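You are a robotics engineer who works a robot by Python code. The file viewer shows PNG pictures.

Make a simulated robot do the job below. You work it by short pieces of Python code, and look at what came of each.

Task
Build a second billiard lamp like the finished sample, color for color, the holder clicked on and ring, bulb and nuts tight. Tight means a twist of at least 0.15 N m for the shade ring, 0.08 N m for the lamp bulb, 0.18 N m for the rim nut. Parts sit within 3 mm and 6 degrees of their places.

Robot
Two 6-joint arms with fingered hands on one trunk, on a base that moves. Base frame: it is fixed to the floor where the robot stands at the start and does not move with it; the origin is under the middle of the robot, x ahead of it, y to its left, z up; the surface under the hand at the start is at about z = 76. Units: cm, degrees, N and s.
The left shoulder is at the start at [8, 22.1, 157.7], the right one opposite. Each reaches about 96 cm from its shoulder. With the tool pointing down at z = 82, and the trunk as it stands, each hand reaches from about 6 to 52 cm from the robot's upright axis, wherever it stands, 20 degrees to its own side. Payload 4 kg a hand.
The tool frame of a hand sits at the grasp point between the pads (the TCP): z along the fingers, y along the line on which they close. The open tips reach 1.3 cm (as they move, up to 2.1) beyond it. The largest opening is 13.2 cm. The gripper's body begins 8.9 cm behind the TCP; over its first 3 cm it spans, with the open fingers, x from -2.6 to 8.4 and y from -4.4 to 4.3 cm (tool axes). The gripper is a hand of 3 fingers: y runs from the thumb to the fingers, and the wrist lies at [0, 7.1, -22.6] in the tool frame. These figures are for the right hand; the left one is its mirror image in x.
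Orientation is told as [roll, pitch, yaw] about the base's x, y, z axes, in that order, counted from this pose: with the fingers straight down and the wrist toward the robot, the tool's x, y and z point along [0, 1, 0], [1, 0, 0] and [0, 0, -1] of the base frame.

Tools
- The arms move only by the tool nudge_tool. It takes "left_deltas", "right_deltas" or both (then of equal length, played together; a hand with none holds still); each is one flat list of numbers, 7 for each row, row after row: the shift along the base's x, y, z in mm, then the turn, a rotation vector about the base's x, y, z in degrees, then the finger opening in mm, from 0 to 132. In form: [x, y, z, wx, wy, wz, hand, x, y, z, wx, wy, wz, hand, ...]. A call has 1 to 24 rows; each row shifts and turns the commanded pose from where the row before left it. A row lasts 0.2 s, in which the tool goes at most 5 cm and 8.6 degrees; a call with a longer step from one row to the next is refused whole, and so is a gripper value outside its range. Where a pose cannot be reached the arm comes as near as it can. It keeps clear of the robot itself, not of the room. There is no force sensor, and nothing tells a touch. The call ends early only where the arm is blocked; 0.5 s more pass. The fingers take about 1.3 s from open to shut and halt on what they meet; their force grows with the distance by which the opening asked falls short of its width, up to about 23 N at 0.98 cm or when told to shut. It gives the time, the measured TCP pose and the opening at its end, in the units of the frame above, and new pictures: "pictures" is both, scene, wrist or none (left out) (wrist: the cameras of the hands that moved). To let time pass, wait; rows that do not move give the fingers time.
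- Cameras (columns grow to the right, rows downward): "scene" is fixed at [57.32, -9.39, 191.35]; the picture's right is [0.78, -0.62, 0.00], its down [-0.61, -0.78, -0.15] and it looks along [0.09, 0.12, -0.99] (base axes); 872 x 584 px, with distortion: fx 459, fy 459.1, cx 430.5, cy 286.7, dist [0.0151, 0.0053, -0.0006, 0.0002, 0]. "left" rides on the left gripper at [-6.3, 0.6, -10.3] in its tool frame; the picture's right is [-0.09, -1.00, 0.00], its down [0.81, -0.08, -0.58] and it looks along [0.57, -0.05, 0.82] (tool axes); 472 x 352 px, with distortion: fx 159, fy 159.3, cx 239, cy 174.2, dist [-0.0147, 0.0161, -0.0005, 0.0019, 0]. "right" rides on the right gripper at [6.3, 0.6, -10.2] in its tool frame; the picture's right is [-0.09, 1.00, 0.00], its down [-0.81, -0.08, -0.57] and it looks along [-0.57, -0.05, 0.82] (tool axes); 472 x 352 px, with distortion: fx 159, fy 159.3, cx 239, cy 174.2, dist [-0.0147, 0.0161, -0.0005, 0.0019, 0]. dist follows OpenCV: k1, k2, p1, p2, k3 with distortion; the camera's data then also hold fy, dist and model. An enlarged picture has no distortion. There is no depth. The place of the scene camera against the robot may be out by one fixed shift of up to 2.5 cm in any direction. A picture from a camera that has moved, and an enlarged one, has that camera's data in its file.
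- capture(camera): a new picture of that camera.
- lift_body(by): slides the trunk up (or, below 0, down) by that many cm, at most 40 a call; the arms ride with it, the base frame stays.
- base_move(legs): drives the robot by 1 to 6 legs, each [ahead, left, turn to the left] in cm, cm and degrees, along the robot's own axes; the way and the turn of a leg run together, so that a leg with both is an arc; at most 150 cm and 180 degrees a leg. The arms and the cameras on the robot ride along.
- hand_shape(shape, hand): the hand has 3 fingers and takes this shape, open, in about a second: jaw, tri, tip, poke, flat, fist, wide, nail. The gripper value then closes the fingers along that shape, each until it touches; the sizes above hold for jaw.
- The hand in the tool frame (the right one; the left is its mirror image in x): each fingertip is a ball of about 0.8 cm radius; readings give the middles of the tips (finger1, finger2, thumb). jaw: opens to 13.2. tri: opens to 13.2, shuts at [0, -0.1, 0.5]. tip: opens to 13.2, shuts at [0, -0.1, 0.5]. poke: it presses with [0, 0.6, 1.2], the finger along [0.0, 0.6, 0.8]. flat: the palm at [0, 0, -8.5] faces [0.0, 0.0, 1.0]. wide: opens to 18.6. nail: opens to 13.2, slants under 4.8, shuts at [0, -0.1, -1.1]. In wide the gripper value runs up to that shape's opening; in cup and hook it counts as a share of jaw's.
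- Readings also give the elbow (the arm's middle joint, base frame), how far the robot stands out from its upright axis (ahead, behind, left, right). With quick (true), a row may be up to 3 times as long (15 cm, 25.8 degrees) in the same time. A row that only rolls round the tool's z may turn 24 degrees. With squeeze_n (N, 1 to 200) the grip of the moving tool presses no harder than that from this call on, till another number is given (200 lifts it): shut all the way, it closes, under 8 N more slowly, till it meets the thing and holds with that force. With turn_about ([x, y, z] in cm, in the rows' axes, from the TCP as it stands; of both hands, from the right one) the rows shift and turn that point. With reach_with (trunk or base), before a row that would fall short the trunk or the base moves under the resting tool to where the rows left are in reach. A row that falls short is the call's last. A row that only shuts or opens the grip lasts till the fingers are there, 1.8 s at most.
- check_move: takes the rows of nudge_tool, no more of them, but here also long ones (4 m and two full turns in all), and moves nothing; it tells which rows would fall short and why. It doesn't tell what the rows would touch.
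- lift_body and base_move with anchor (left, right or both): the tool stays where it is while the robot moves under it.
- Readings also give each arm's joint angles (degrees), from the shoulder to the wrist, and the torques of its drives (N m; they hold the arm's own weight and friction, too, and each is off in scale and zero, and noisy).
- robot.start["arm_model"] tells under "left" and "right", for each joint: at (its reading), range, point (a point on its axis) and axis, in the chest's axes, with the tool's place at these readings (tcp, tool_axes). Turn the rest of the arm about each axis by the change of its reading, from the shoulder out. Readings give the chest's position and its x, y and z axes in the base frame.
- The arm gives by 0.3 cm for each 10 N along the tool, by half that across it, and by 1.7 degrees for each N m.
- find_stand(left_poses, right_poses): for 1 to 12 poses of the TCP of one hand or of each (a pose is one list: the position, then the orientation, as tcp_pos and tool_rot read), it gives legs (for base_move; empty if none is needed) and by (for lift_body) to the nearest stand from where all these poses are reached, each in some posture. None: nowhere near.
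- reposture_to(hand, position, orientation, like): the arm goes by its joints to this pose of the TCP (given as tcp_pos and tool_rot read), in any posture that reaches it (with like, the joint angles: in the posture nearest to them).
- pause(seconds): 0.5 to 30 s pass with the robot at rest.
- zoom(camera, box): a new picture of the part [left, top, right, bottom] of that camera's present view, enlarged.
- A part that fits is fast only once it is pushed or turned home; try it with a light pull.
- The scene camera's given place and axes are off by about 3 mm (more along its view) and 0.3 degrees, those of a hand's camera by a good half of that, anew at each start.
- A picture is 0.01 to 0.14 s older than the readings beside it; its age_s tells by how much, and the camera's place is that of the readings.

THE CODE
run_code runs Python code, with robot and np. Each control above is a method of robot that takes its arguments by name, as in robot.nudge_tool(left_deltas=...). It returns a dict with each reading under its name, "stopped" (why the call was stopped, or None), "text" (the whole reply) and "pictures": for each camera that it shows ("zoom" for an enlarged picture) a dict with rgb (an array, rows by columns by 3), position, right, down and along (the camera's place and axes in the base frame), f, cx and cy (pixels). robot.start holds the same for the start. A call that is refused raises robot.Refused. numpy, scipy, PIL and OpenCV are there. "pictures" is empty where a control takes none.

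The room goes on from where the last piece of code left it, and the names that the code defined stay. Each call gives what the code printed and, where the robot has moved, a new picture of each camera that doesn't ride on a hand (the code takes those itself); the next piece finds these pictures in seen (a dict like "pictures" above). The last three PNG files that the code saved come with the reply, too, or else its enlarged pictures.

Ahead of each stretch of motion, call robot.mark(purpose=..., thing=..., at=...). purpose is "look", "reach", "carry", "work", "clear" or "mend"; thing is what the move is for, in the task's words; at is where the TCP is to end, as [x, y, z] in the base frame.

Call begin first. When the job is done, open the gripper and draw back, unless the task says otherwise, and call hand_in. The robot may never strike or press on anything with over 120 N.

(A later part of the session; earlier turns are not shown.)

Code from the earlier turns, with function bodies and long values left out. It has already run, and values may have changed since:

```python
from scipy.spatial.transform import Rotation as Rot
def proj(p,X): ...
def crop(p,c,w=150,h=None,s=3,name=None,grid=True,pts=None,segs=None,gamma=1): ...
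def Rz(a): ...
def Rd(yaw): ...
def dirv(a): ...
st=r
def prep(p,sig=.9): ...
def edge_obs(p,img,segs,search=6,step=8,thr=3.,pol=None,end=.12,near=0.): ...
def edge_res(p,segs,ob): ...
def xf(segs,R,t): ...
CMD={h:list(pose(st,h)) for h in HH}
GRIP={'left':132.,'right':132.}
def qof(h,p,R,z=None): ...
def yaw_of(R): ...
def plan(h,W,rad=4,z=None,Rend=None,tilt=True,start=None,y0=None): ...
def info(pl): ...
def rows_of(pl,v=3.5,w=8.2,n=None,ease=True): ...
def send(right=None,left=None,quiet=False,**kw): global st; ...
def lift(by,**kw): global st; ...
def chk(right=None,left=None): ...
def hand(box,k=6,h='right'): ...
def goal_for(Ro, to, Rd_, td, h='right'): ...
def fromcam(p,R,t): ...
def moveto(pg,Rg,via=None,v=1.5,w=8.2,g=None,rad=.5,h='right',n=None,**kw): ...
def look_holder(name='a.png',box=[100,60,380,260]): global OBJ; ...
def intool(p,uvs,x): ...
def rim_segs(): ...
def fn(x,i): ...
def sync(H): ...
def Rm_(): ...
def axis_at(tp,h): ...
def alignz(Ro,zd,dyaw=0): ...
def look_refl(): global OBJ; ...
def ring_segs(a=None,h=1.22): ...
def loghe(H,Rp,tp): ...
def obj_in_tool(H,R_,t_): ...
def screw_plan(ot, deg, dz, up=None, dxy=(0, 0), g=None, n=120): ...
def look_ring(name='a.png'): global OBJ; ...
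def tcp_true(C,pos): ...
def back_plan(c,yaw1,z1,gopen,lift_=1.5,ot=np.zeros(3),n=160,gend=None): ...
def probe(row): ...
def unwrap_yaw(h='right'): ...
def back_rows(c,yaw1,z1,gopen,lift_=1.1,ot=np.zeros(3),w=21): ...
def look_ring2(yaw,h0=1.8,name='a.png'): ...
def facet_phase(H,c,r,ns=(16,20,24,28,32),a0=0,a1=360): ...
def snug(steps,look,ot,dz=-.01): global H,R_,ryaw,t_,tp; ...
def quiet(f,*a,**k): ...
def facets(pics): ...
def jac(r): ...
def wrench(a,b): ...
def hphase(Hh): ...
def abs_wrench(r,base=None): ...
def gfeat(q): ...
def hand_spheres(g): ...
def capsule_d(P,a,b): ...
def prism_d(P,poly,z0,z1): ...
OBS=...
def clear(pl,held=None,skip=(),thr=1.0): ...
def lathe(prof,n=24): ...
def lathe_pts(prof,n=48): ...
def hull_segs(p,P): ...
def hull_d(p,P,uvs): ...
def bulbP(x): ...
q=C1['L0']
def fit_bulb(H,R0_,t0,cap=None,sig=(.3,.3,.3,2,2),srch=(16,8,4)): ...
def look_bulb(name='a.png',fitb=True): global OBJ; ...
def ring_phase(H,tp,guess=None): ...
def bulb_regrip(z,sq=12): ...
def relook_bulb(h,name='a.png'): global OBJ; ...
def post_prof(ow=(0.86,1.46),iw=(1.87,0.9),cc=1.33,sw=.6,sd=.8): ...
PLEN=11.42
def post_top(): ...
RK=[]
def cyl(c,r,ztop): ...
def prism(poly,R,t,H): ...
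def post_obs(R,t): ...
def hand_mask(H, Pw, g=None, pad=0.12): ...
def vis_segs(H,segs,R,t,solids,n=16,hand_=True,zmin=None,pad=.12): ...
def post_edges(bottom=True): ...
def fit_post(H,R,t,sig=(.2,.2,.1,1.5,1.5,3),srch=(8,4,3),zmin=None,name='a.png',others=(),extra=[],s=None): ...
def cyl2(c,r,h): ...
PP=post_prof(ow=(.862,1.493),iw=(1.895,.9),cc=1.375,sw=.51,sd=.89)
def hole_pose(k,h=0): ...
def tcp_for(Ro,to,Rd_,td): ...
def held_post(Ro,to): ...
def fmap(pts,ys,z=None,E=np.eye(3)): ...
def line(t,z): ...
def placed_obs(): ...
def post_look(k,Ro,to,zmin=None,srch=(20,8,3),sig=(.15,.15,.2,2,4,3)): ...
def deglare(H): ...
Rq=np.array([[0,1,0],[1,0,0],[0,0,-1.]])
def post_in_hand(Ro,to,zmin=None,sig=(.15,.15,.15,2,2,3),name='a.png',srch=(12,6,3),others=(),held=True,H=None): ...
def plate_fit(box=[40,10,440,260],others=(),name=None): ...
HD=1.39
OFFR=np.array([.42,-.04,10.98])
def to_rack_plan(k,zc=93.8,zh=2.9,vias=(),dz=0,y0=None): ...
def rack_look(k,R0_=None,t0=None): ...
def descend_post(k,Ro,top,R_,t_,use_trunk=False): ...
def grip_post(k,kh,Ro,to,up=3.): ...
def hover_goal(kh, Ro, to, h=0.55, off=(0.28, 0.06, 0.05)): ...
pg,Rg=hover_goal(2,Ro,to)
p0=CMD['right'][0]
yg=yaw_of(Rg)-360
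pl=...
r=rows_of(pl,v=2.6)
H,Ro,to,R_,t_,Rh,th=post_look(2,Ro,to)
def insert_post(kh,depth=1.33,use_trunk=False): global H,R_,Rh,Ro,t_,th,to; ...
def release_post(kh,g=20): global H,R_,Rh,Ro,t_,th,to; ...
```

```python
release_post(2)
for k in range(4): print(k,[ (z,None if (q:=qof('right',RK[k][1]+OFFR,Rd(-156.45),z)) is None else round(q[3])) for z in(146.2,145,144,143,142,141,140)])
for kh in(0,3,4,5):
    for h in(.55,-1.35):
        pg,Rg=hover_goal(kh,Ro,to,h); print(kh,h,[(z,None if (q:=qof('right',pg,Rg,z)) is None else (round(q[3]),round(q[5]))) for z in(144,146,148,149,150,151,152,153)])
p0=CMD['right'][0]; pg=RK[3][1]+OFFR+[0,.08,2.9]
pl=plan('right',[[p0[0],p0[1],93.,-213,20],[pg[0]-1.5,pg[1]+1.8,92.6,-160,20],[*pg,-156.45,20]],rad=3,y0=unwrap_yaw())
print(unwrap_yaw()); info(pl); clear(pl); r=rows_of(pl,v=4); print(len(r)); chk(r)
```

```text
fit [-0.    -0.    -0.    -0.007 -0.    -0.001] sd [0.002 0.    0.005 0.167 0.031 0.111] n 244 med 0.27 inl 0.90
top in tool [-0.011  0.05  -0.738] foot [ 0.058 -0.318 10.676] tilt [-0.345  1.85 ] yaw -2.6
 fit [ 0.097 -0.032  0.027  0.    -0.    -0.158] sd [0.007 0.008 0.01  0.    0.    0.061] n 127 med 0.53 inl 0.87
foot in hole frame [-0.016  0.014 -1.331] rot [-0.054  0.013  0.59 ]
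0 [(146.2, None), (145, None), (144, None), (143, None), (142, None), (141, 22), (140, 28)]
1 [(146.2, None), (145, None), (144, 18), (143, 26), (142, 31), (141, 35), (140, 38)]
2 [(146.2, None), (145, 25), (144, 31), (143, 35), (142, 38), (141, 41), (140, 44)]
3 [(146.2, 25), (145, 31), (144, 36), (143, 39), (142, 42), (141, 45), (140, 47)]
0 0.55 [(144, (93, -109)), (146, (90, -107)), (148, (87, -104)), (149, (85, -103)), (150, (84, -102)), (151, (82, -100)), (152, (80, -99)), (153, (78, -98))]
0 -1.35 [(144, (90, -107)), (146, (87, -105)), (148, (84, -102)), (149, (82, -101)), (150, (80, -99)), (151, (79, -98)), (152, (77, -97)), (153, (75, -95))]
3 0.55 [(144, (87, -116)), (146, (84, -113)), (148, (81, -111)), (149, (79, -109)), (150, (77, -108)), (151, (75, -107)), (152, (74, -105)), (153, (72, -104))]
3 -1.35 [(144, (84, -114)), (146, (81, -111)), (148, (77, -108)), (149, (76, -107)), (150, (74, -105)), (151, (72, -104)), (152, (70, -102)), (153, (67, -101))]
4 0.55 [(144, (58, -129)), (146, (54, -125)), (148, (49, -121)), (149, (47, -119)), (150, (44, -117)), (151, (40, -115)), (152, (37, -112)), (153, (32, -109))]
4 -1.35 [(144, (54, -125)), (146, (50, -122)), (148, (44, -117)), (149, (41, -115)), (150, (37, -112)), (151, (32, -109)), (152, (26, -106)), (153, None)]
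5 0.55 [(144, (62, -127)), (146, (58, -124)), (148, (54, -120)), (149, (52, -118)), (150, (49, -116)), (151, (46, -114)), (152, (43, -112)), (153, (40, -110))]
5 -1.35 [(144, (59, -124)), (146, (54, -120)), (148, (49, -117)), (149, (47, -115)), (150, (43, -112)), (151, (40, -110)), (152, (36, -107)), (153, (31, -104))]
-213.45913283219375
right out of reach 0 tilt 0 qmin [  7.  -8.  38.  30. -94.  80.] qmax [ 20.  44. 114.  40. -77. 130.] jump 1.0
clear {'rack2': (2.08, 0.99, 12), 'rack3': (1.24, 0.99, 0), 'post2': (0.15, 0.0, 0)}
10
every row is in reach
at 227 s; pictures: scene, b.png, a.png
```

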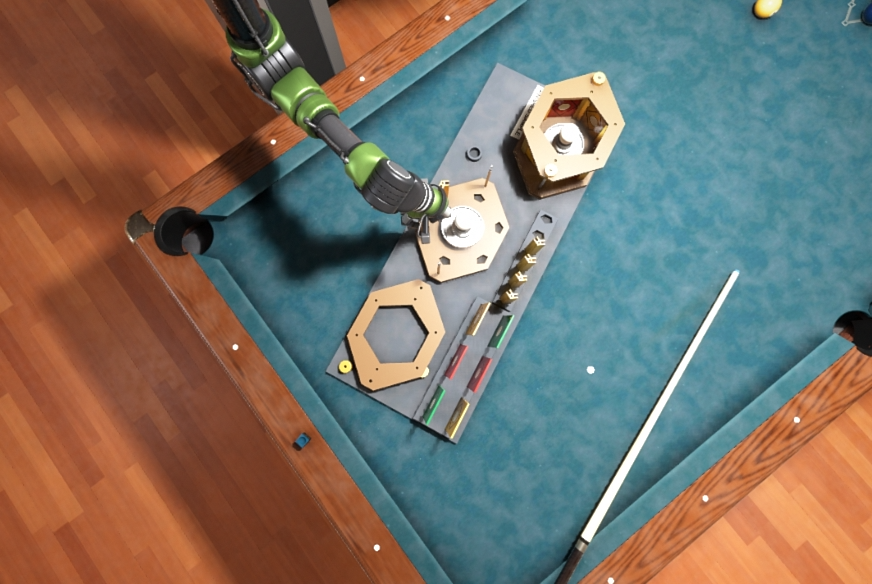

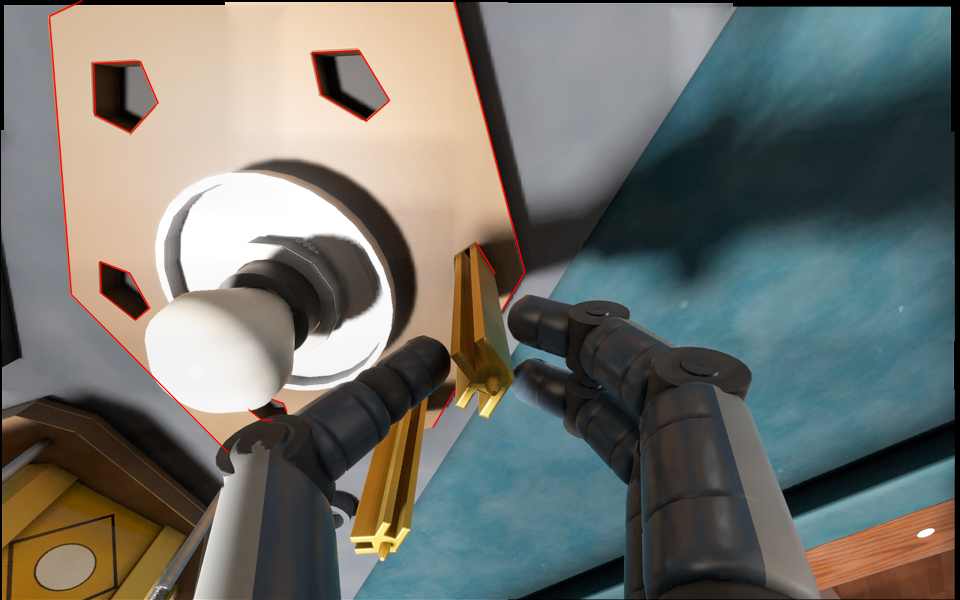

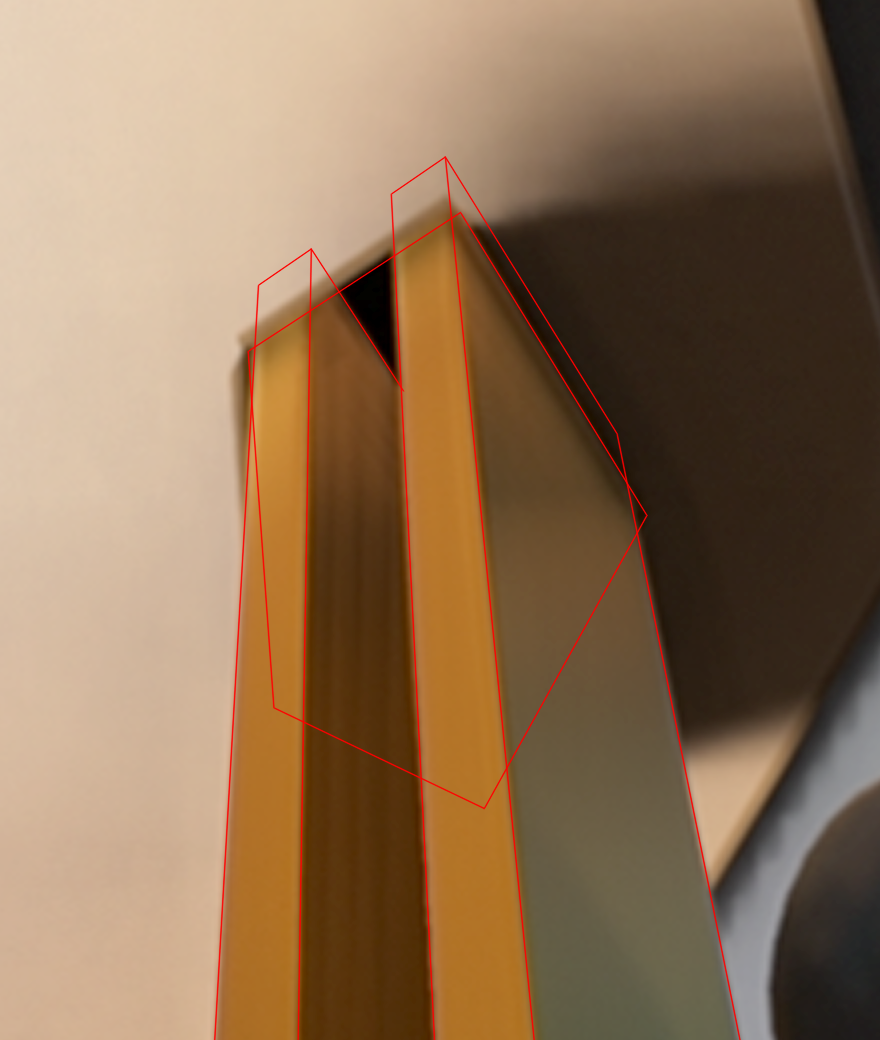

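```python
robot.mark(purpose='reach',thing='post',at=[float(x) for x in pg-[0,0,2.9]])
send(r)
H,Ro,to,R_,t_,top=rack_look(3)
def descend_post(k,Ro,top,R_,t_,gd=.57,g=17):
    Rc=CMD['right'][1]; d=Rc@top-[0,0,gd]; dy=np.clip(np.degrees(Ro[0,0])*.5,-1,1); pg=CMD['right'][0]+d; Rg=Rd(yaw_of(Rc)+dy)
    print('shift',d,'q',qof('right',pg,Rg)); assert np.linalg.norm(d[:2])<.6
    moveto(pg,Rg,via=np.r_[pg[:2],CMD['right'][0][2]-.6],v=1.0,g=g,rad=.3)
    return rack_look(k,R_,t_)
H,Ro,to,R_,t_,top=descend_post(3,Ro,top,R_,t_,gd=.3)
```

```text
t 229.3 right [92.26 -5.47 90.52] [-0.1, -0.2, -156.4] w 2.08 | dev [-0.275 -0.154 -0.08 ] [0.012 0.223 0.05 ] | trunk 146.14 q [  7.4  43.8  38.4  39.6 -87.9  80.2] tq [-1.   22.13  7.36  0.91 -0.11  0.09]
 fit [ 0.001  0.003  0.005 -0.03   0.003  0.009] sd [0.002 0.011 0.024 0.166 0.038 0.114] n 202 med 0.23 inl 0.91
top [92.022 -5.497 88.297] in tool [-0.034  0.028  2.295] tilt [-0.059  0.16 ] yaw 1.7
shift [-0.039  0.02  -2.595] q [  6.893  47.428   0.     27.138  39.778 -82.313  74.895]
t 230.7 right [92.09 -5.67 87.93] [-0.3, -0.2, -156.1] w 1.75 | dev [-0.405 -0.374 -0.075] [ 0.192  0.305 -0.514] | trunk 146.14 q [  7.5  49.2  23.3  40.1 -80.8  73.6] tq [-1.08 22.58  7.01  0.85 -0.26  0.08]
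 fit [-0.001 -0.01   0.005 -0.143  0.054 -0.077] sd [0.006 0.018 0.042 0.248 0.068 0.263] n 110 med 1.42 inl 0.51
top [92.065 -5.288 88.284] in tool [-0.379 -0.079 -0.328] tilt [8.955 0.558] yaw 3.8
at 231 s; pictures: scene, a.png
```

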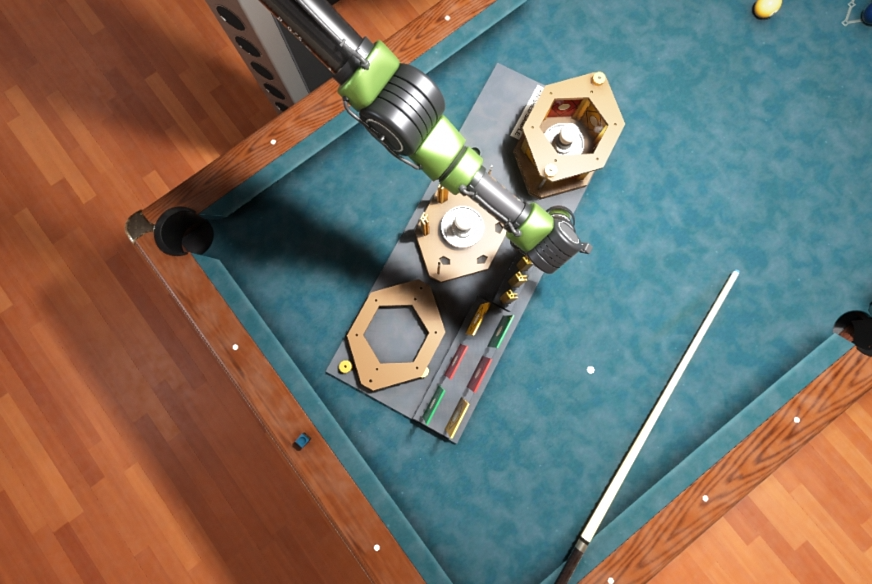

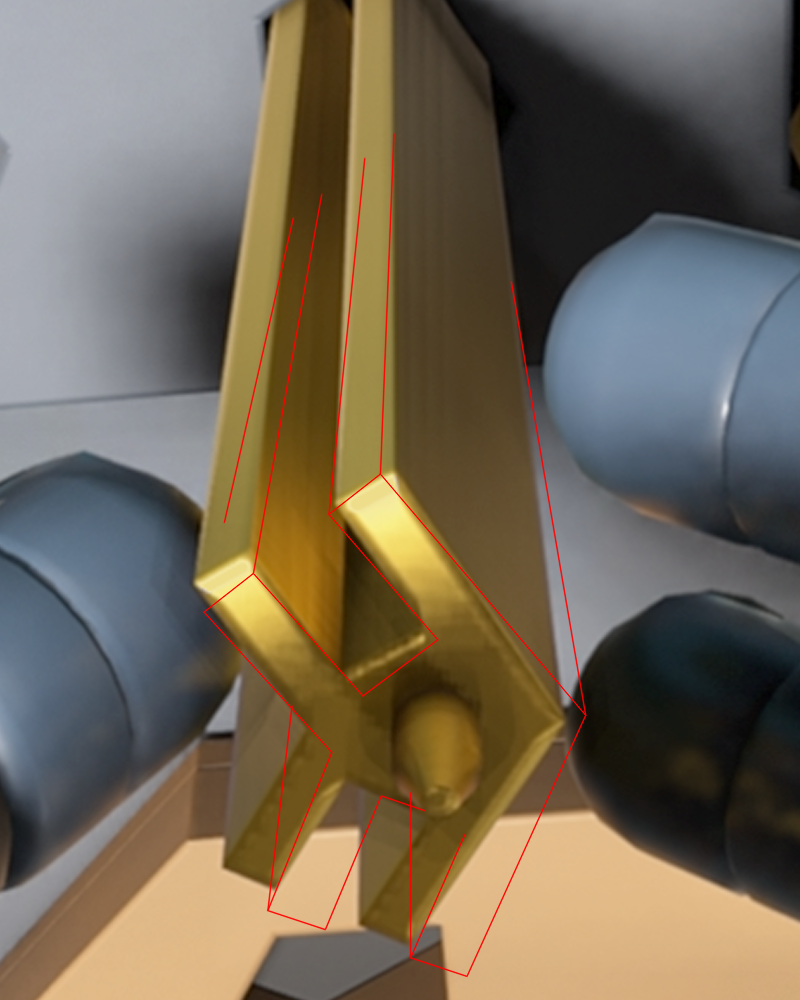

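```python
def score(G,sg,R,t,step=8):
    S=xf(sg,R,t); ob=edge_obs(G,prep(G),S,3,step=step,thr=2.5)
    if len(ob)==0: return 0
    e=edge_res(G,S,ob); return np.sum(np.exp(-e**2/1.5))
def coarse(G,sg,R,t,axes,rng,stp):
    # grid search of a shift by the edge energy under the model's lines
    f=prep(G); gx=np.gradient(f,axis=2); gy=np.gradient(f,axis=1); P=[];T_=[]
    for A,B in xf(sg,R,t):
        n=max(2,int(np.linalg.norm(np.diff(proj(G,np.array([A,B])),axis=0))/8)); ts=(np.arange(n)+.5)/n; P+=list(A+ts[:,None]*(B-A)); u=proj(G,np.array([A,B])); d=u[1]-u[0]; T_+=[d/max(1e-9,np.linalg.norm(d))]*n
    P=np.array(P); T_=np.array(T_); best=(-1,None); gs=[np.arange(-r,r+1e-6,stp) for r in rng]
    for c in np.stack(np.meshgrid(*gs),-1).reshape(-1,len(gs)):
        d=c@np.array(axes); u=proj(G,P+d); ix=np.clip(np.round(u).astype(int),0,[f.shape[2]-1,f.shape[1]-1])
        g=np.sqrt(((gx[:,ix[:,1],ix[:,0]]*T_[:,1]-gy[:,ix[:,1],ix[:,0]]*T_[:,0])**2).mean(0)); s=np.sqrt(np.minimum(g,12)).sum()
        if s>best[0]: best=(s,d)
    return t+best[1]
def rack_look(k,R0_=None,t0=None):
    H=hand([185,90,305,225],k=6); G=deglare(H); R,t=RK[k]; t=t+[0,0,.12]
    sg=vis_segs(H,post_edges(False),R,t,[prism(PP,R,t,PLEN)],zmin=78.1); t=coarse(G,sg,R,t,np.eye(3)[:2],(.5,.5),.03)
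    R_,t_=fit_post(G,R,t,zmin=78.1,sig=(.2,.2,.1,.5,.5,3),srch=(8,5,4,3))
    Ro,to=obj_in_tool(H,R_,t_); top=to+Ro[:,2]*PLEN; print('top',t_+R_[:,2]*PLEN,'in tool',top,'tilt',np.degrees(Ro[:2,2]),'yaw %.1f'%np.degrees(Ro[0,0]))
    return H,Ro,to,R_,t_,top
H,Ro,to,R_,t_,top=rack_look(3)
```

```text
fit [ 0.     0.002  0.002 -0.005  0.002 -0.007] sd [0.002 0.014 0.02  0.182 0.032 0.109] n 227 med 0.31 inl 0.91
top [92.231 -5.381 88.356] in tool [-0.226 -0.192 -0.401] tilt [-0.309  0.209] yaw -3.6
at 231 s; pictures: a.png
```

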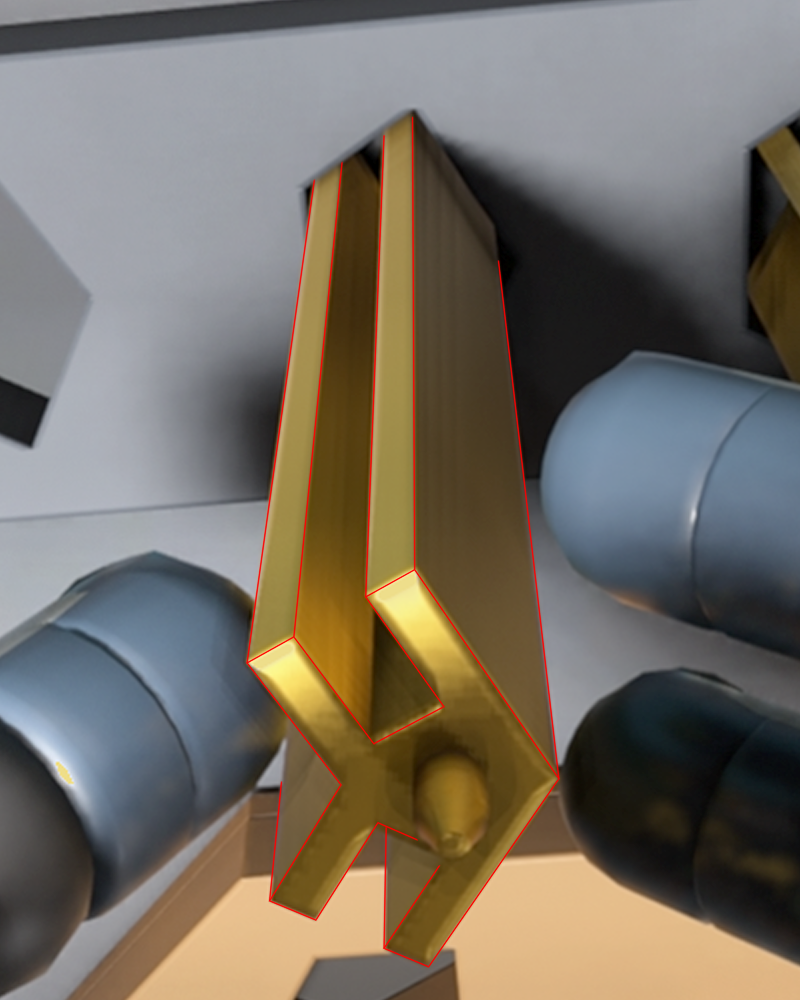

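```python
def grip_post(k,kh,top,up=3.,gd=.68):
    d=CMD['right'][1]@(top*[1,1,0])*8
    if np.linalg.norm(d)>1: send([[*d,0,0,0,GRIP['right']-3.5],[0,0,0,0,0,0,0]],squeeze_n=10,quiet=True)
    else: send([[0,0,0,0,0,0,0]],squeeze_n=10,quiet=True)
    del OBS['rack%d'%k]; print('width',st['right_width']); assert .4<st['right_width']<1.0
    hp=hole_pose(kh)[1]; robot.mark(purpose='carry',thing='post',at=[float(hp[0]),float(hp[1]),88.3])
    if up>3: lift(up)
    else: send([[0,0,6,0,0,0,0],[0,0,10,0,0,0,0],[0,0,14,0,0,0,0]])
    Ro=Rot.from_rotvec([2.,0,0],degrees=True).as_matrix()@Rq; Ro=Ro@Rz(-2); to=np.array([0,.04,top[2]-.08])-Ro[:,2]*PLEN
    return post_in_hand(Ro,to,sig=(.15,.15,.2,2,5,3),srch=(20,10,4))
H,Ro,to,R_,t_=grip_post(3,3,top)
pg,Rg=hover_goal(3,Ro,to); p0=CMD['right'][0]; yg=yaw_of(Rg); yg=yg-360*(yg>0); print(pg,yg)
inn=np.r_[dirv(23.55)[:2],0]
pl=plan('right',[[p0[0]-1,p0[1]+2.2,91.6,-158,0],[81.5,1.2,91.6,-163,0],[*(pg+inn*1.3+[0,0,.9]),yg-4,0],[*pg,yg,0]],rad=3,Rend=Rg)
info(pl); clear(pl,held_post(Ro,to),thr=1); r=rows_of(pl,v=2.5); print(len(r)); chk(r)
```

```text
width 0.73
t 235.1 right [92.14 -5.25 91.05] [-0.2, -0.2, -156.1] w 0.73 | dev [-0.421 -0.183  0.045] [ 0.101  0.264 -0.514] | trunk 146.14 q [  7.3  42.9  41.1  39.5 -89.5  81. ] tq [-1.36 21.45  7.89  0.93 -0.19  0.11]
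 fit [ 0.     0.    -0.001 -0.001  0.001  0.004] sd [0.002 0.    0.006 0.047 0.027 0.115] n 229 med 0.35 inl 0.93
top in tool [-0.009  0.02  -0.386] foot [ 0.107 -0.366 11.026] tilt [-0.584  1.937] yaw -1.7
[74.125  5.849 90.535] -154.68631271113435
right out of reach 0 tilt 0 qmin [   7.   15.   41.   38. -113.   78.] qmax [ 23.  43.  86.  39. -89.  89.] jump 0.6
clear {'rodB': (1.31, 0.99, 17), 'plate': (0.39, 0.99, 'held'), 'bulb': (-0.02, 0.78, 'held'), 'rackbar': (1.66, 0.0, 'held')}
11
every row is in reach
at 235 s; pictures: scene, a.png
```

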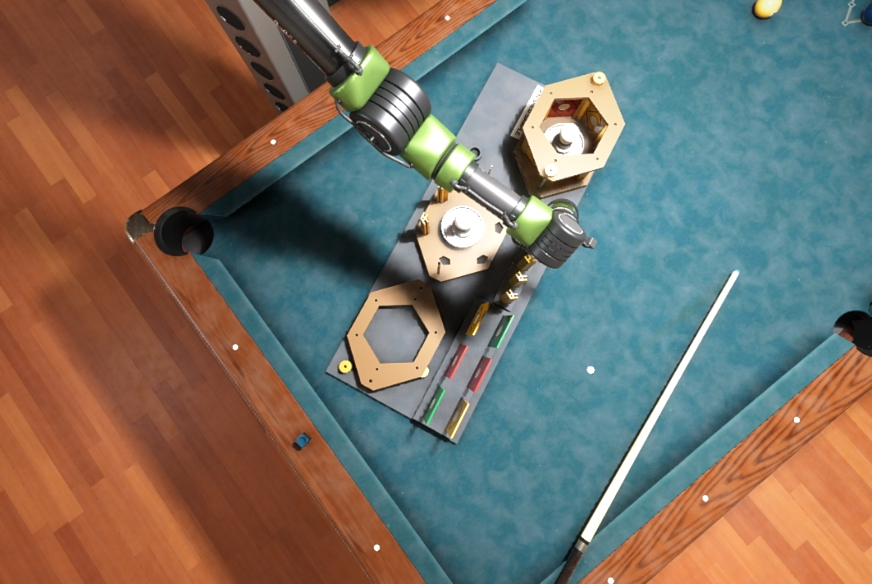

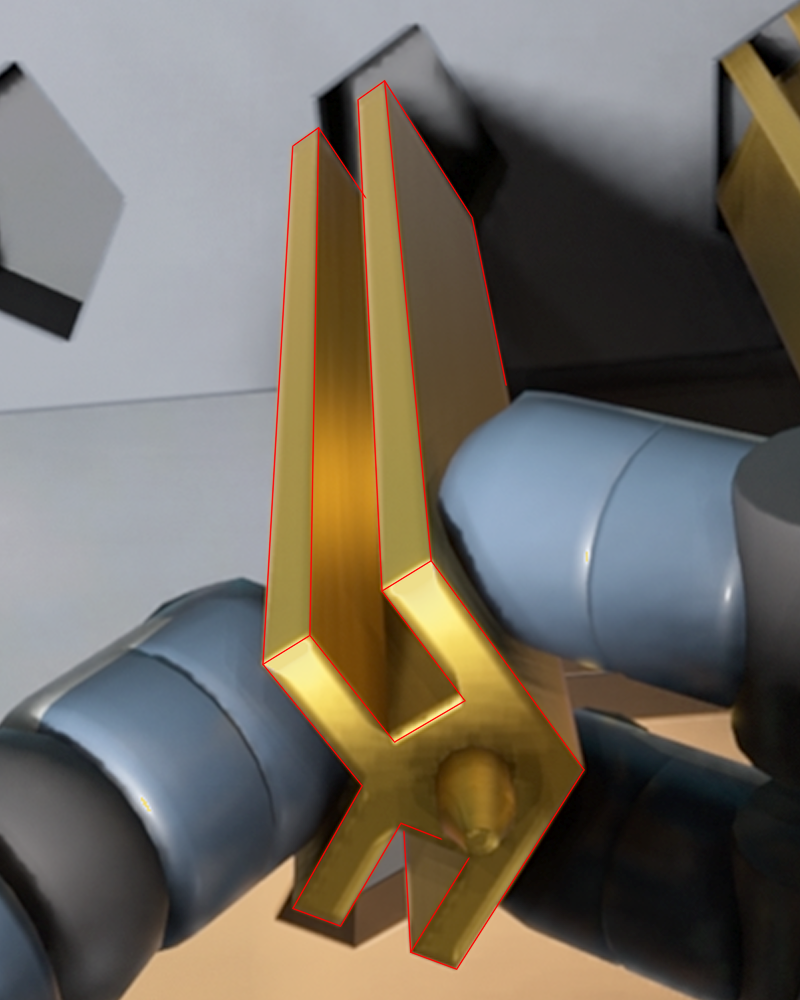

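```python
pl=plan('right',[[p0[0]-1,p0[1]+2.2,91.8,-158,0],[81.5,-.2,91.9,-164,0],[76.6,2.6,91.9,-166,0],[pg[0]+.4,pg[1]-.3,pg[2]+.7,yg-3,0],[*pg,yg,0]],rad=3,Rend=Rg)
info(pl); clear(pl,held_post(Ro,to),thr=1); r=rows_of(pl,v=2.3); print(len(r)); chk(r)
```

```text
right out of reach 0 tilt 0 qmin [   7.   16.   41.   38. -113.   78.] qmax [ 23.  43.  85.  39. -89.  89.] jump 0.7
clear {'rodB': (1.23, 0.99, 17), 'plate': (0.41, 0.99, 'held'), 'rack2': (2.39, 0.19, 'held'), 'bulb': (1.75, 0.88, 'held'), 'rackbar': (1.66, 0.0, 'held')}
12
every row is in reach
at 235 s; pictures: scene
```

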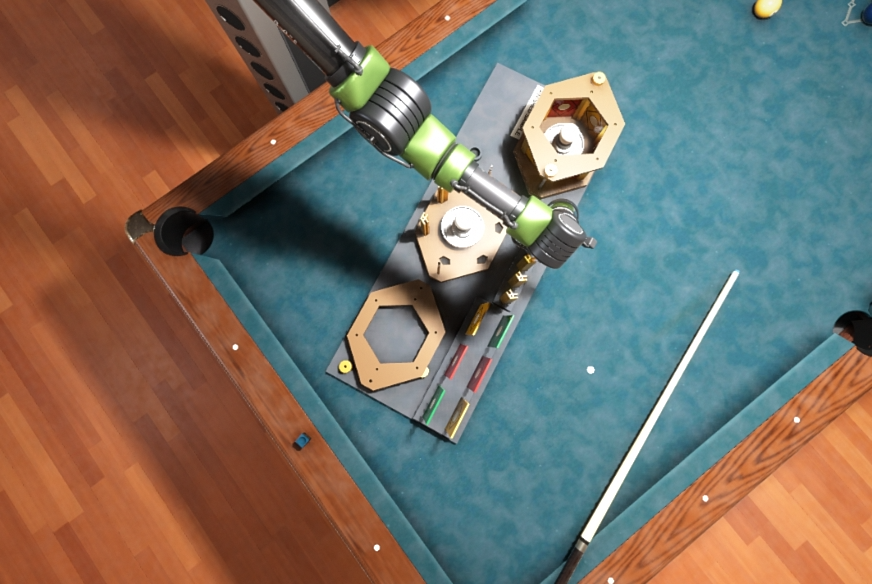

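```python
send(r)
H,Ro,to,R_,t_,Rh,th=post_look(3,Ro,to)
H2=hand([230,100,400,230],k=6); crop(H2,np.array(H2['rgb'].shape[1::-1])/2,500,380,s=1,name='c.png',grid=False,gamma=.7);
```

```text
t 238.8 right [73.86  5.74 90.5 ] [-1.3, -1.7, -154.8] w 0.72 | dev [-0.265 -0.109 -0.035] [ 0.317  0.266 -0.131] | trunk 146.27 q [  23.5   16.2   83.8   37.6 -113.4   77.7] tq [-1.38 14.84  7.68  0.79 -0.14  0.04]
 fit [-0.     0.     0.     0.    -0.001 -0.003] sd [0.002 0.    0.006 0.075 0.03  0.131] n 222 med 0.39 inl 0.95
top in tool [-0.009 -0.021 -0.37 ] foot [ 0.006 -0.266 11.047] tilt [-0.074  1.225] yaw -2.2
 fit [-0.081 -0.247  0.112 -0.    -0.    -0.125] sd [0.008 0.005 0.012 0.    0.    0.05 ] n 142 med 0.48 inl 0.76
foot in hole frame [ 0.126 -0.255  0.55 ] rot [-1.148 -0.598 -0.465]
at 239 s; pictures: scene, b.png, a.png, c.png
```

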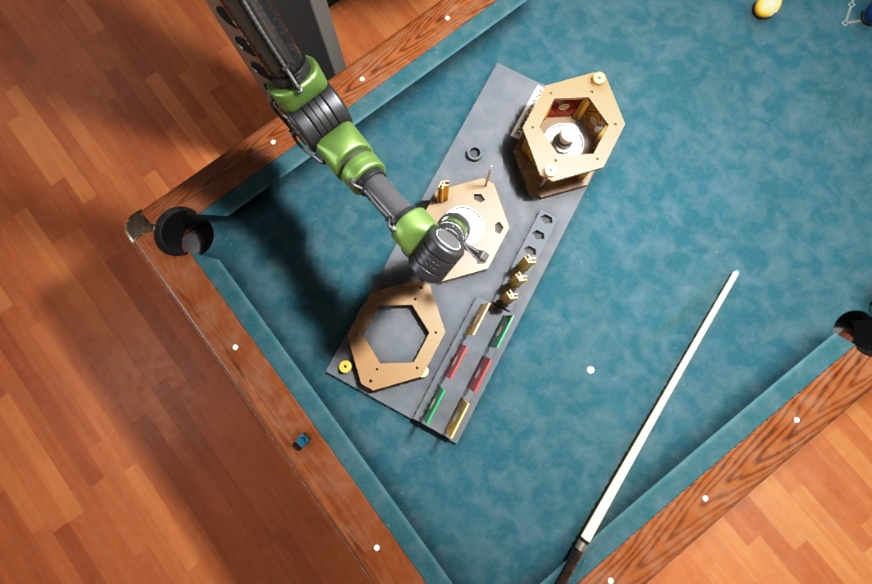

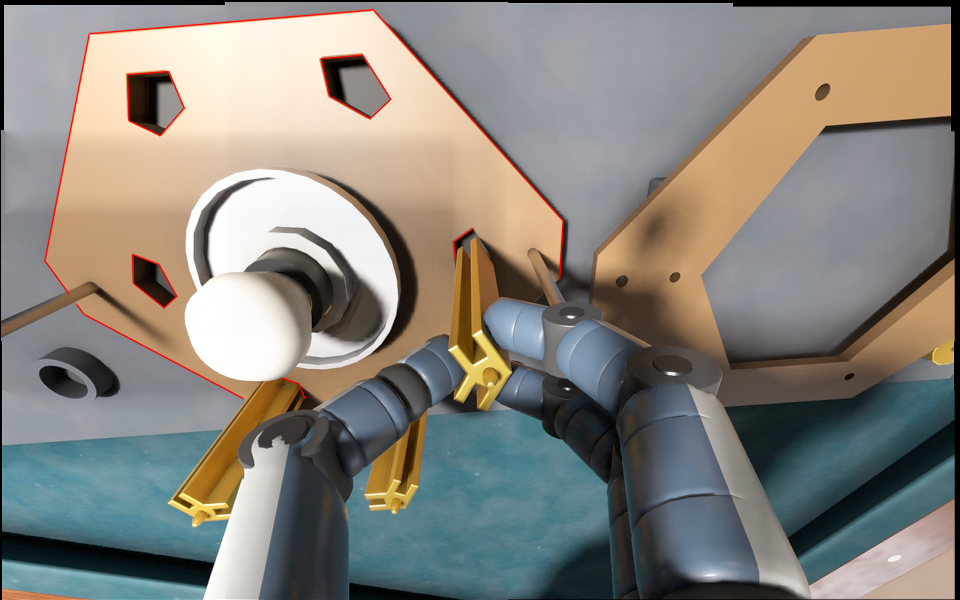

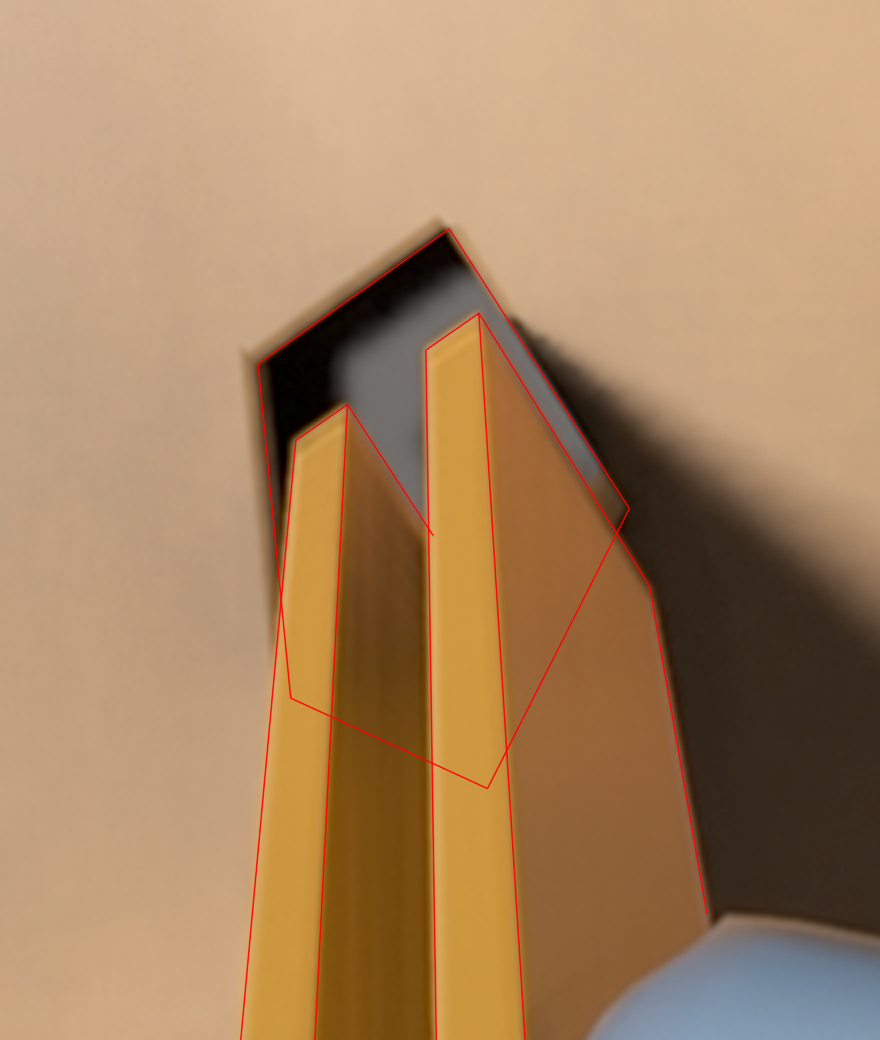

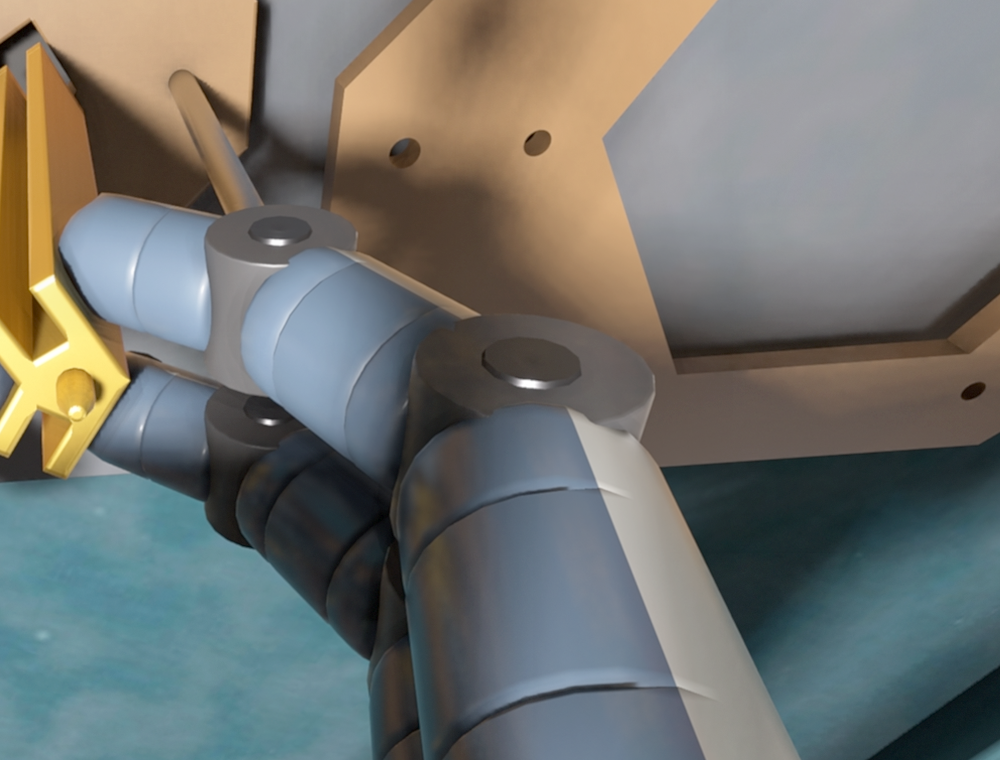

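```python
def rodclear(kh,rod):
    for dep in(.35,.7,1.0,1.33):
        pg,Rg=tcp_for(Ro,to,*hole_pose(kh,-dep)); out=[]
        for g in(7,12,15,20):
            S=hand_spheres(g); P=pg+S[:,:3]@Rg.T; out.append((OBS[rod](P)-S[:,3]).min())
        print(dep,np.array(out))
rodclear(3,'rodB')
insert_post(3,depth=1.0)
```

```text
0.35 [ 0.281  0.139  0.076 -0.054]
0.7 [ 0.154  0.004 -0.06  -0.116]
1.0 [ 0.112 -0.036 -0.099 -0.149]
1.33 [-0.019 -0.083 -0.099 -0.149]
 fit [-0.     0.     0.    -0.001 -0.     0.   ] sd [0.002 0.    0.007 0.079 0.034 0.135] n 229 med 0.45 inl 0.93
top in tool [-0.01  -0.025 -0.363] foot [-0.035 -0.253 11.055] tilt [0.125 1.146] yaw -2.1
 fit [ 0.061 -0.078  0.083 -0.    -0.    -0.052] sd [0.01  0.006 0.014 0.    0.    0.058] n 142 med 0.48 inl 0.75
foot in hole frame [-0.056 -0.026  0.126] rot [-0.134  0.04   0.079]
 fit [ 0.     0.     0.001  0.037  0.003 -0.014] sd [0.002 0.    0.007 0.192 0.031 0.133] n 212 med 0.38 inl 0.94
top in tool [-0.01  -0.03  -0.364] foot [ 0.007 -0.273 11.055] tilt [-0.082  1.221] yaw -2.2
 fit [ 0.035 -0.071  0.11  -0.    -0.    -0.092] sd [0.01  0.006 0.013 0.    0.    0.053] n 138 med 0.41 inl 0.78
foot in hole frame [ 0.011  0.037 -0.353] rot [-0.01   0.114  0.005]
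t 241.0 right [73.81  5.79 89.04] [0.1, -1.1, -154.4] w 0.72 | dev [-0.307 -0.022  0.004] [ 0.127  0.128 -0.161] | trunk 146.27 q [  24.2   15.6   82.1   37.7 -111.4   74.7] tq [-0.77 13.87  7.34  0.84 -0.16  0.  ]
 fit [ 0.     0.     0.004  0.073  0.013 -0.06 ] sd [0.002 0.    0.007 0.211 0.034 0.133] n 211 med 0.39 inl 0.94
top in tool [-0.01  -0.023 -0.366] foot [ 0.047 -0.379 11.05 ] tilt [-0.285  1.785] yaw -2.1
 fit [-0.042 -0.137  0.094 -0.    -0.    -0.107] sd [0.008 0.005 0.012 0.    0.    0.047] n 133 med 0.38 inl 0.78
foot in hole frame [ 0.001 -0.008 -0.985] rot [0.266 0.668 0.079]
at 241 s; pictures: scene, b.png, a.png
```

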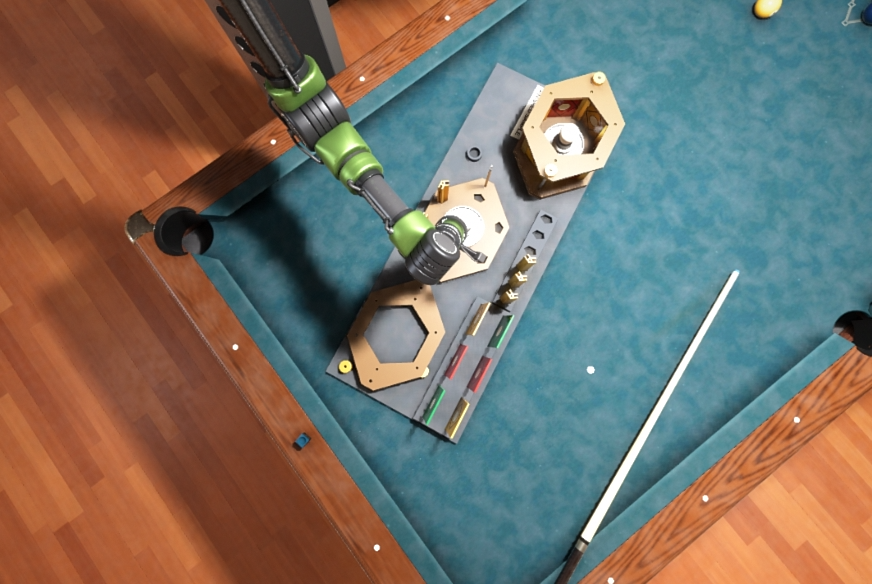

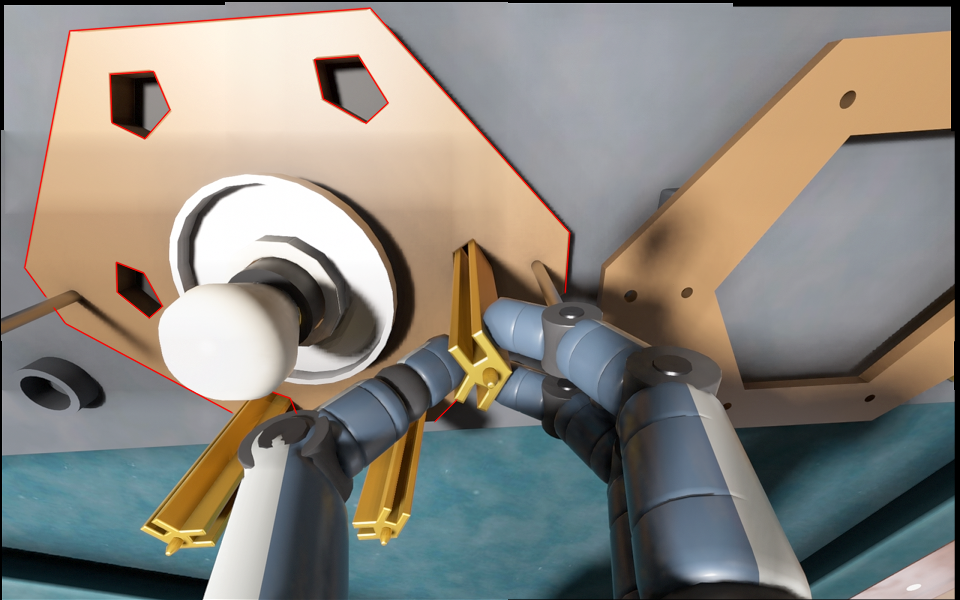

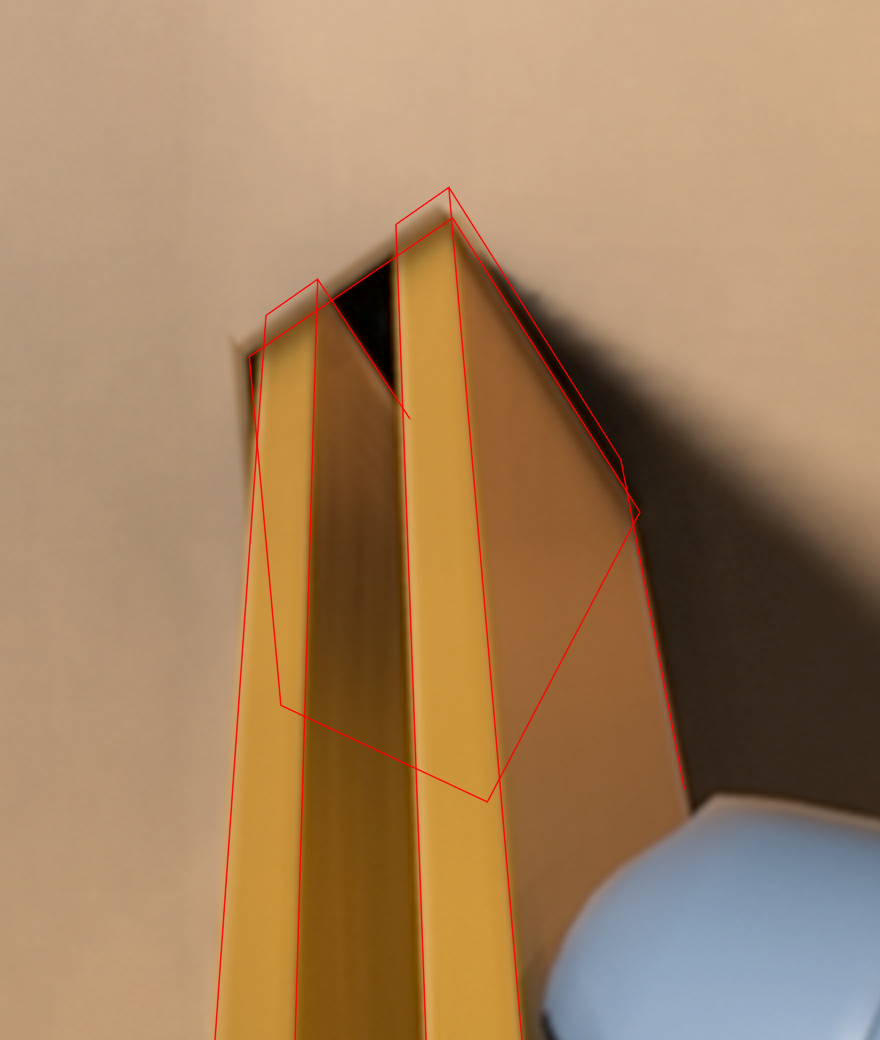

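```python
def release_post(kh,g=20,sh=0):
    global H,Ro,to,R_,t_,Rh,th
    robot.mark(purpose='clear',thing='post',at=[float(x) for x in CMD['right'][0]+[0,0,4]])
    e=Rh.T@(t_-th); d=Rh@[-sh,0,0]*10
    send([[*d,0,0,0,g]],quiet=True)
    to=to+[0,sh,HD+e[2]]
    H,Ro,to,R_,t_,Rh,th=post_look(kh,Ro,to,srch=(20,10,5,3),zmin=79.,sig=(.15,.15,.4,2,3,3))
    OBS['post%d'%kh]=post_obs(*hole_pose(kh,-HD))
release_post(3,g=14.5,sh=.08); print(st['right_width'],st['right_fingertips'])
```

```text
fit [ 0.001 -0.     0.006  0.101  0.022 -0.064] sd [0.003 0.    0.008 0.198 0.038 0.136] n 215 med 0.63 inl 0.87
top in tool [-0.005 -0.074  0.175] foot [ 0.293 -0.279 11.59 ] tilt [-1.496  1.027] yaw -1.1
 fit [ 0.045  0.04   0.095 -0.    -0.    -0.101] sd [0.008 0.005 0.011 0.    0.    0.046] n 128 med 0.32 inl 0.83
foot in hole frame [-0.028  0.162 -1.61 ] rot [1.476 0.023 1.209]
1.39 [[1.15, 1.48, 0.5], [-1.15, 1.36, 0.5], [-0.07, -1.62, 0.38]]
at 242 s; pictures: scene, b.png, a.png
```

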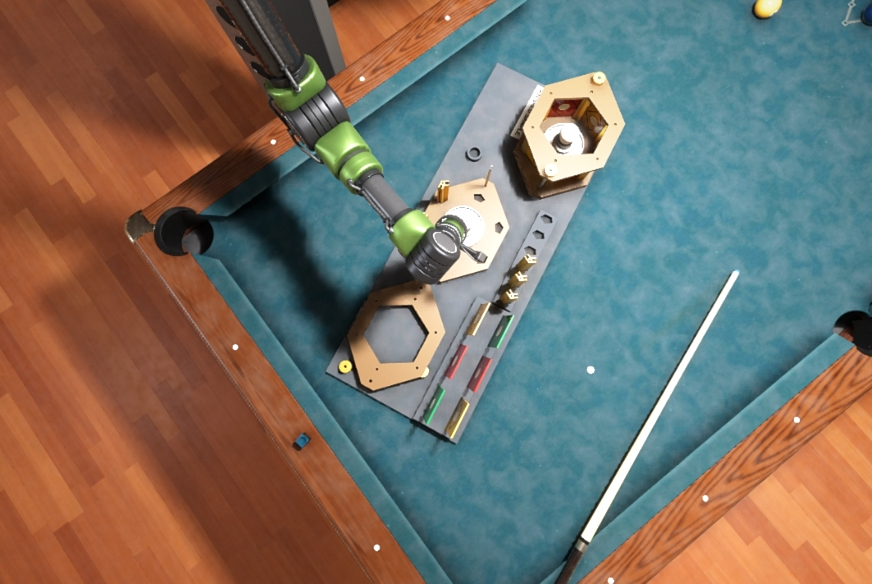

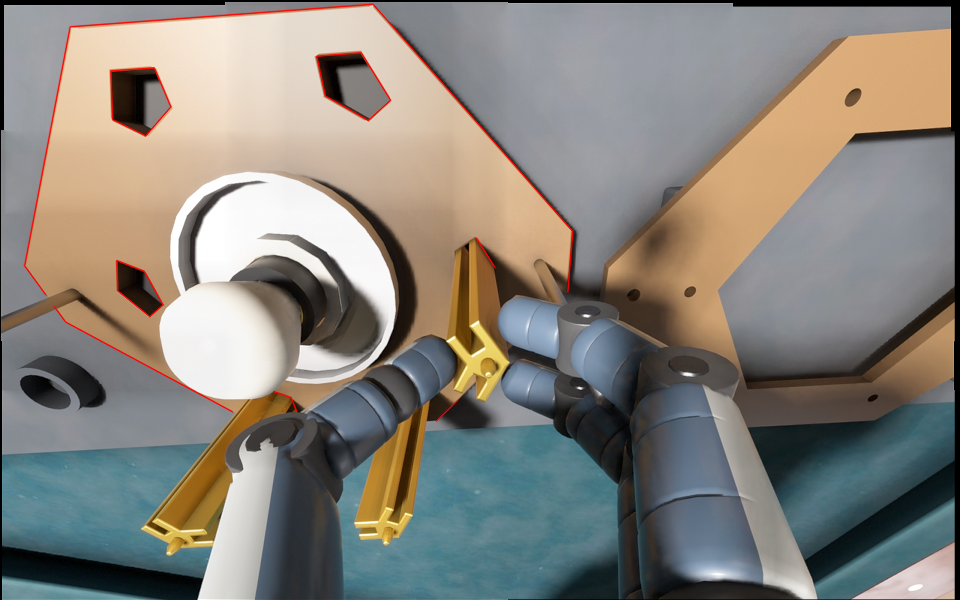

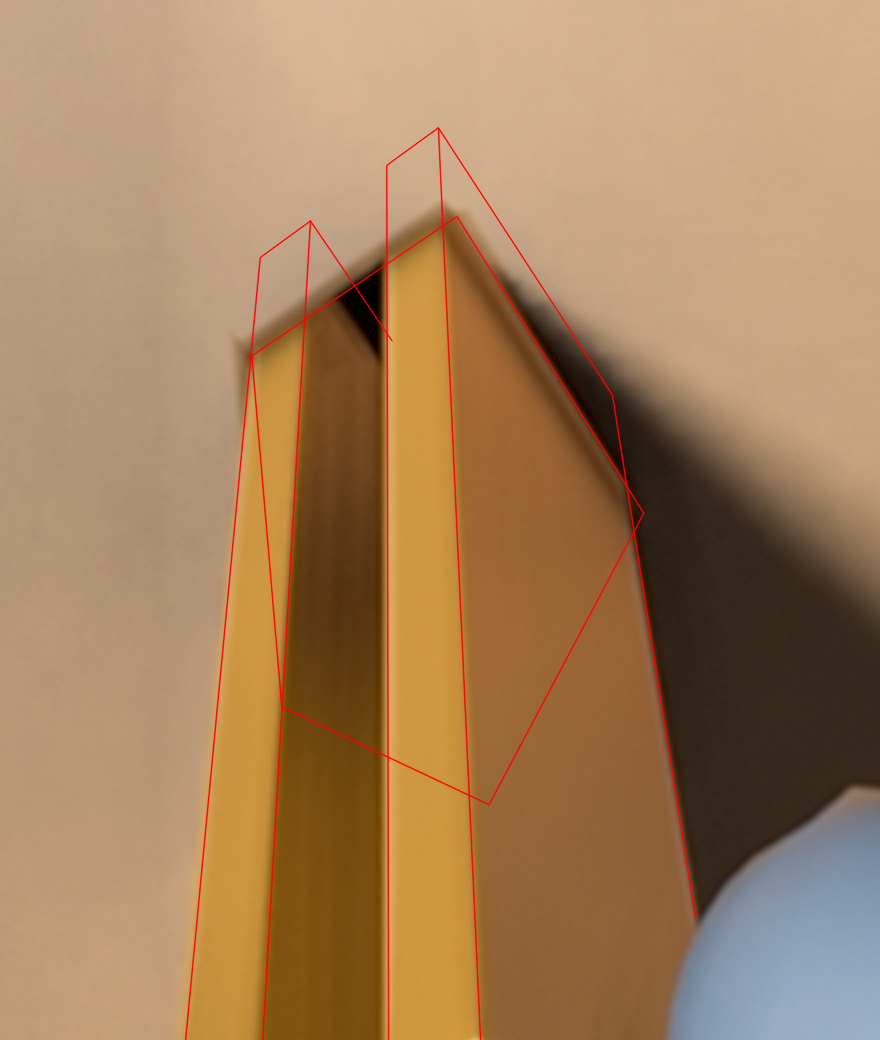

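```python
p0=CMD['right'][0]; pg=RK[2][1]+OFFR+[-.1,.1,2.9]; y0=unwrap_yaw()
pl=plan('right',[[p0[0]+.15,p0[1]+.06,91.6,y0,14.5],[p0[0]+3,p0[1]-2,92.3,y0-6,20],[pg[0]-1.5,pg[1]+1.5,92,-157,20],[*pg,-156.45,20]],rad=1.2,y0=y0)
info(pl); clear(pl); r=rows_of(pl,v=lambda P:np.where(np.linalg.norm(P[:,:2]-p0[:2],axis=1)<1,1.3,3.5)); print(len(r)); assert pl['tilt'].max()<8
robot.mark(purpose='reach',thing='post',at=[float(x) for x in pg-[0,0,2.7]])
send(r)
H,Ro,to,R_,t_,top=rack_look(2)
```

```text
right out of reach 0 tilt 0 qmin [  11.   15.   34.   38. -113.   75.] qmax [ 23.  46.  86.  40. -89.  85.] jump 0.7
clear {'rodB': (0.01, 0.0, 18), 'rack1': (1.98, 0.99, 12), 'rack2': (1.22, 0.99, 0), 'post3': (-0.08, 0.01, 13)}
9
t 245.4 right [88.06 -6.99 90.56] [0.0, 0.1, -156.9] w 2.03 | dev [-0.161  0.139 -0.04 ] [ 0.04  -0.092 -0.45 ] | trunk 146.11 q [ 11.6  45.   36.4  39.3 -89.6  76.6] tq [-0.57 21.69  7.17  0.83 -0.26  0.13]
 fit [ 0.     0.001  0.002 -0.015  0.003  0.   ] sd [0.003 0.013 0.028 0.191 0.041 0.117] n 196 med 0.27 inl 0.88
top [88.024 -7.265 88.292] in tool [0.153 0.057 2.378] tilt [-0.009  0.021] yaw 2.4
at 245 s; pictures: scene, a.png
```

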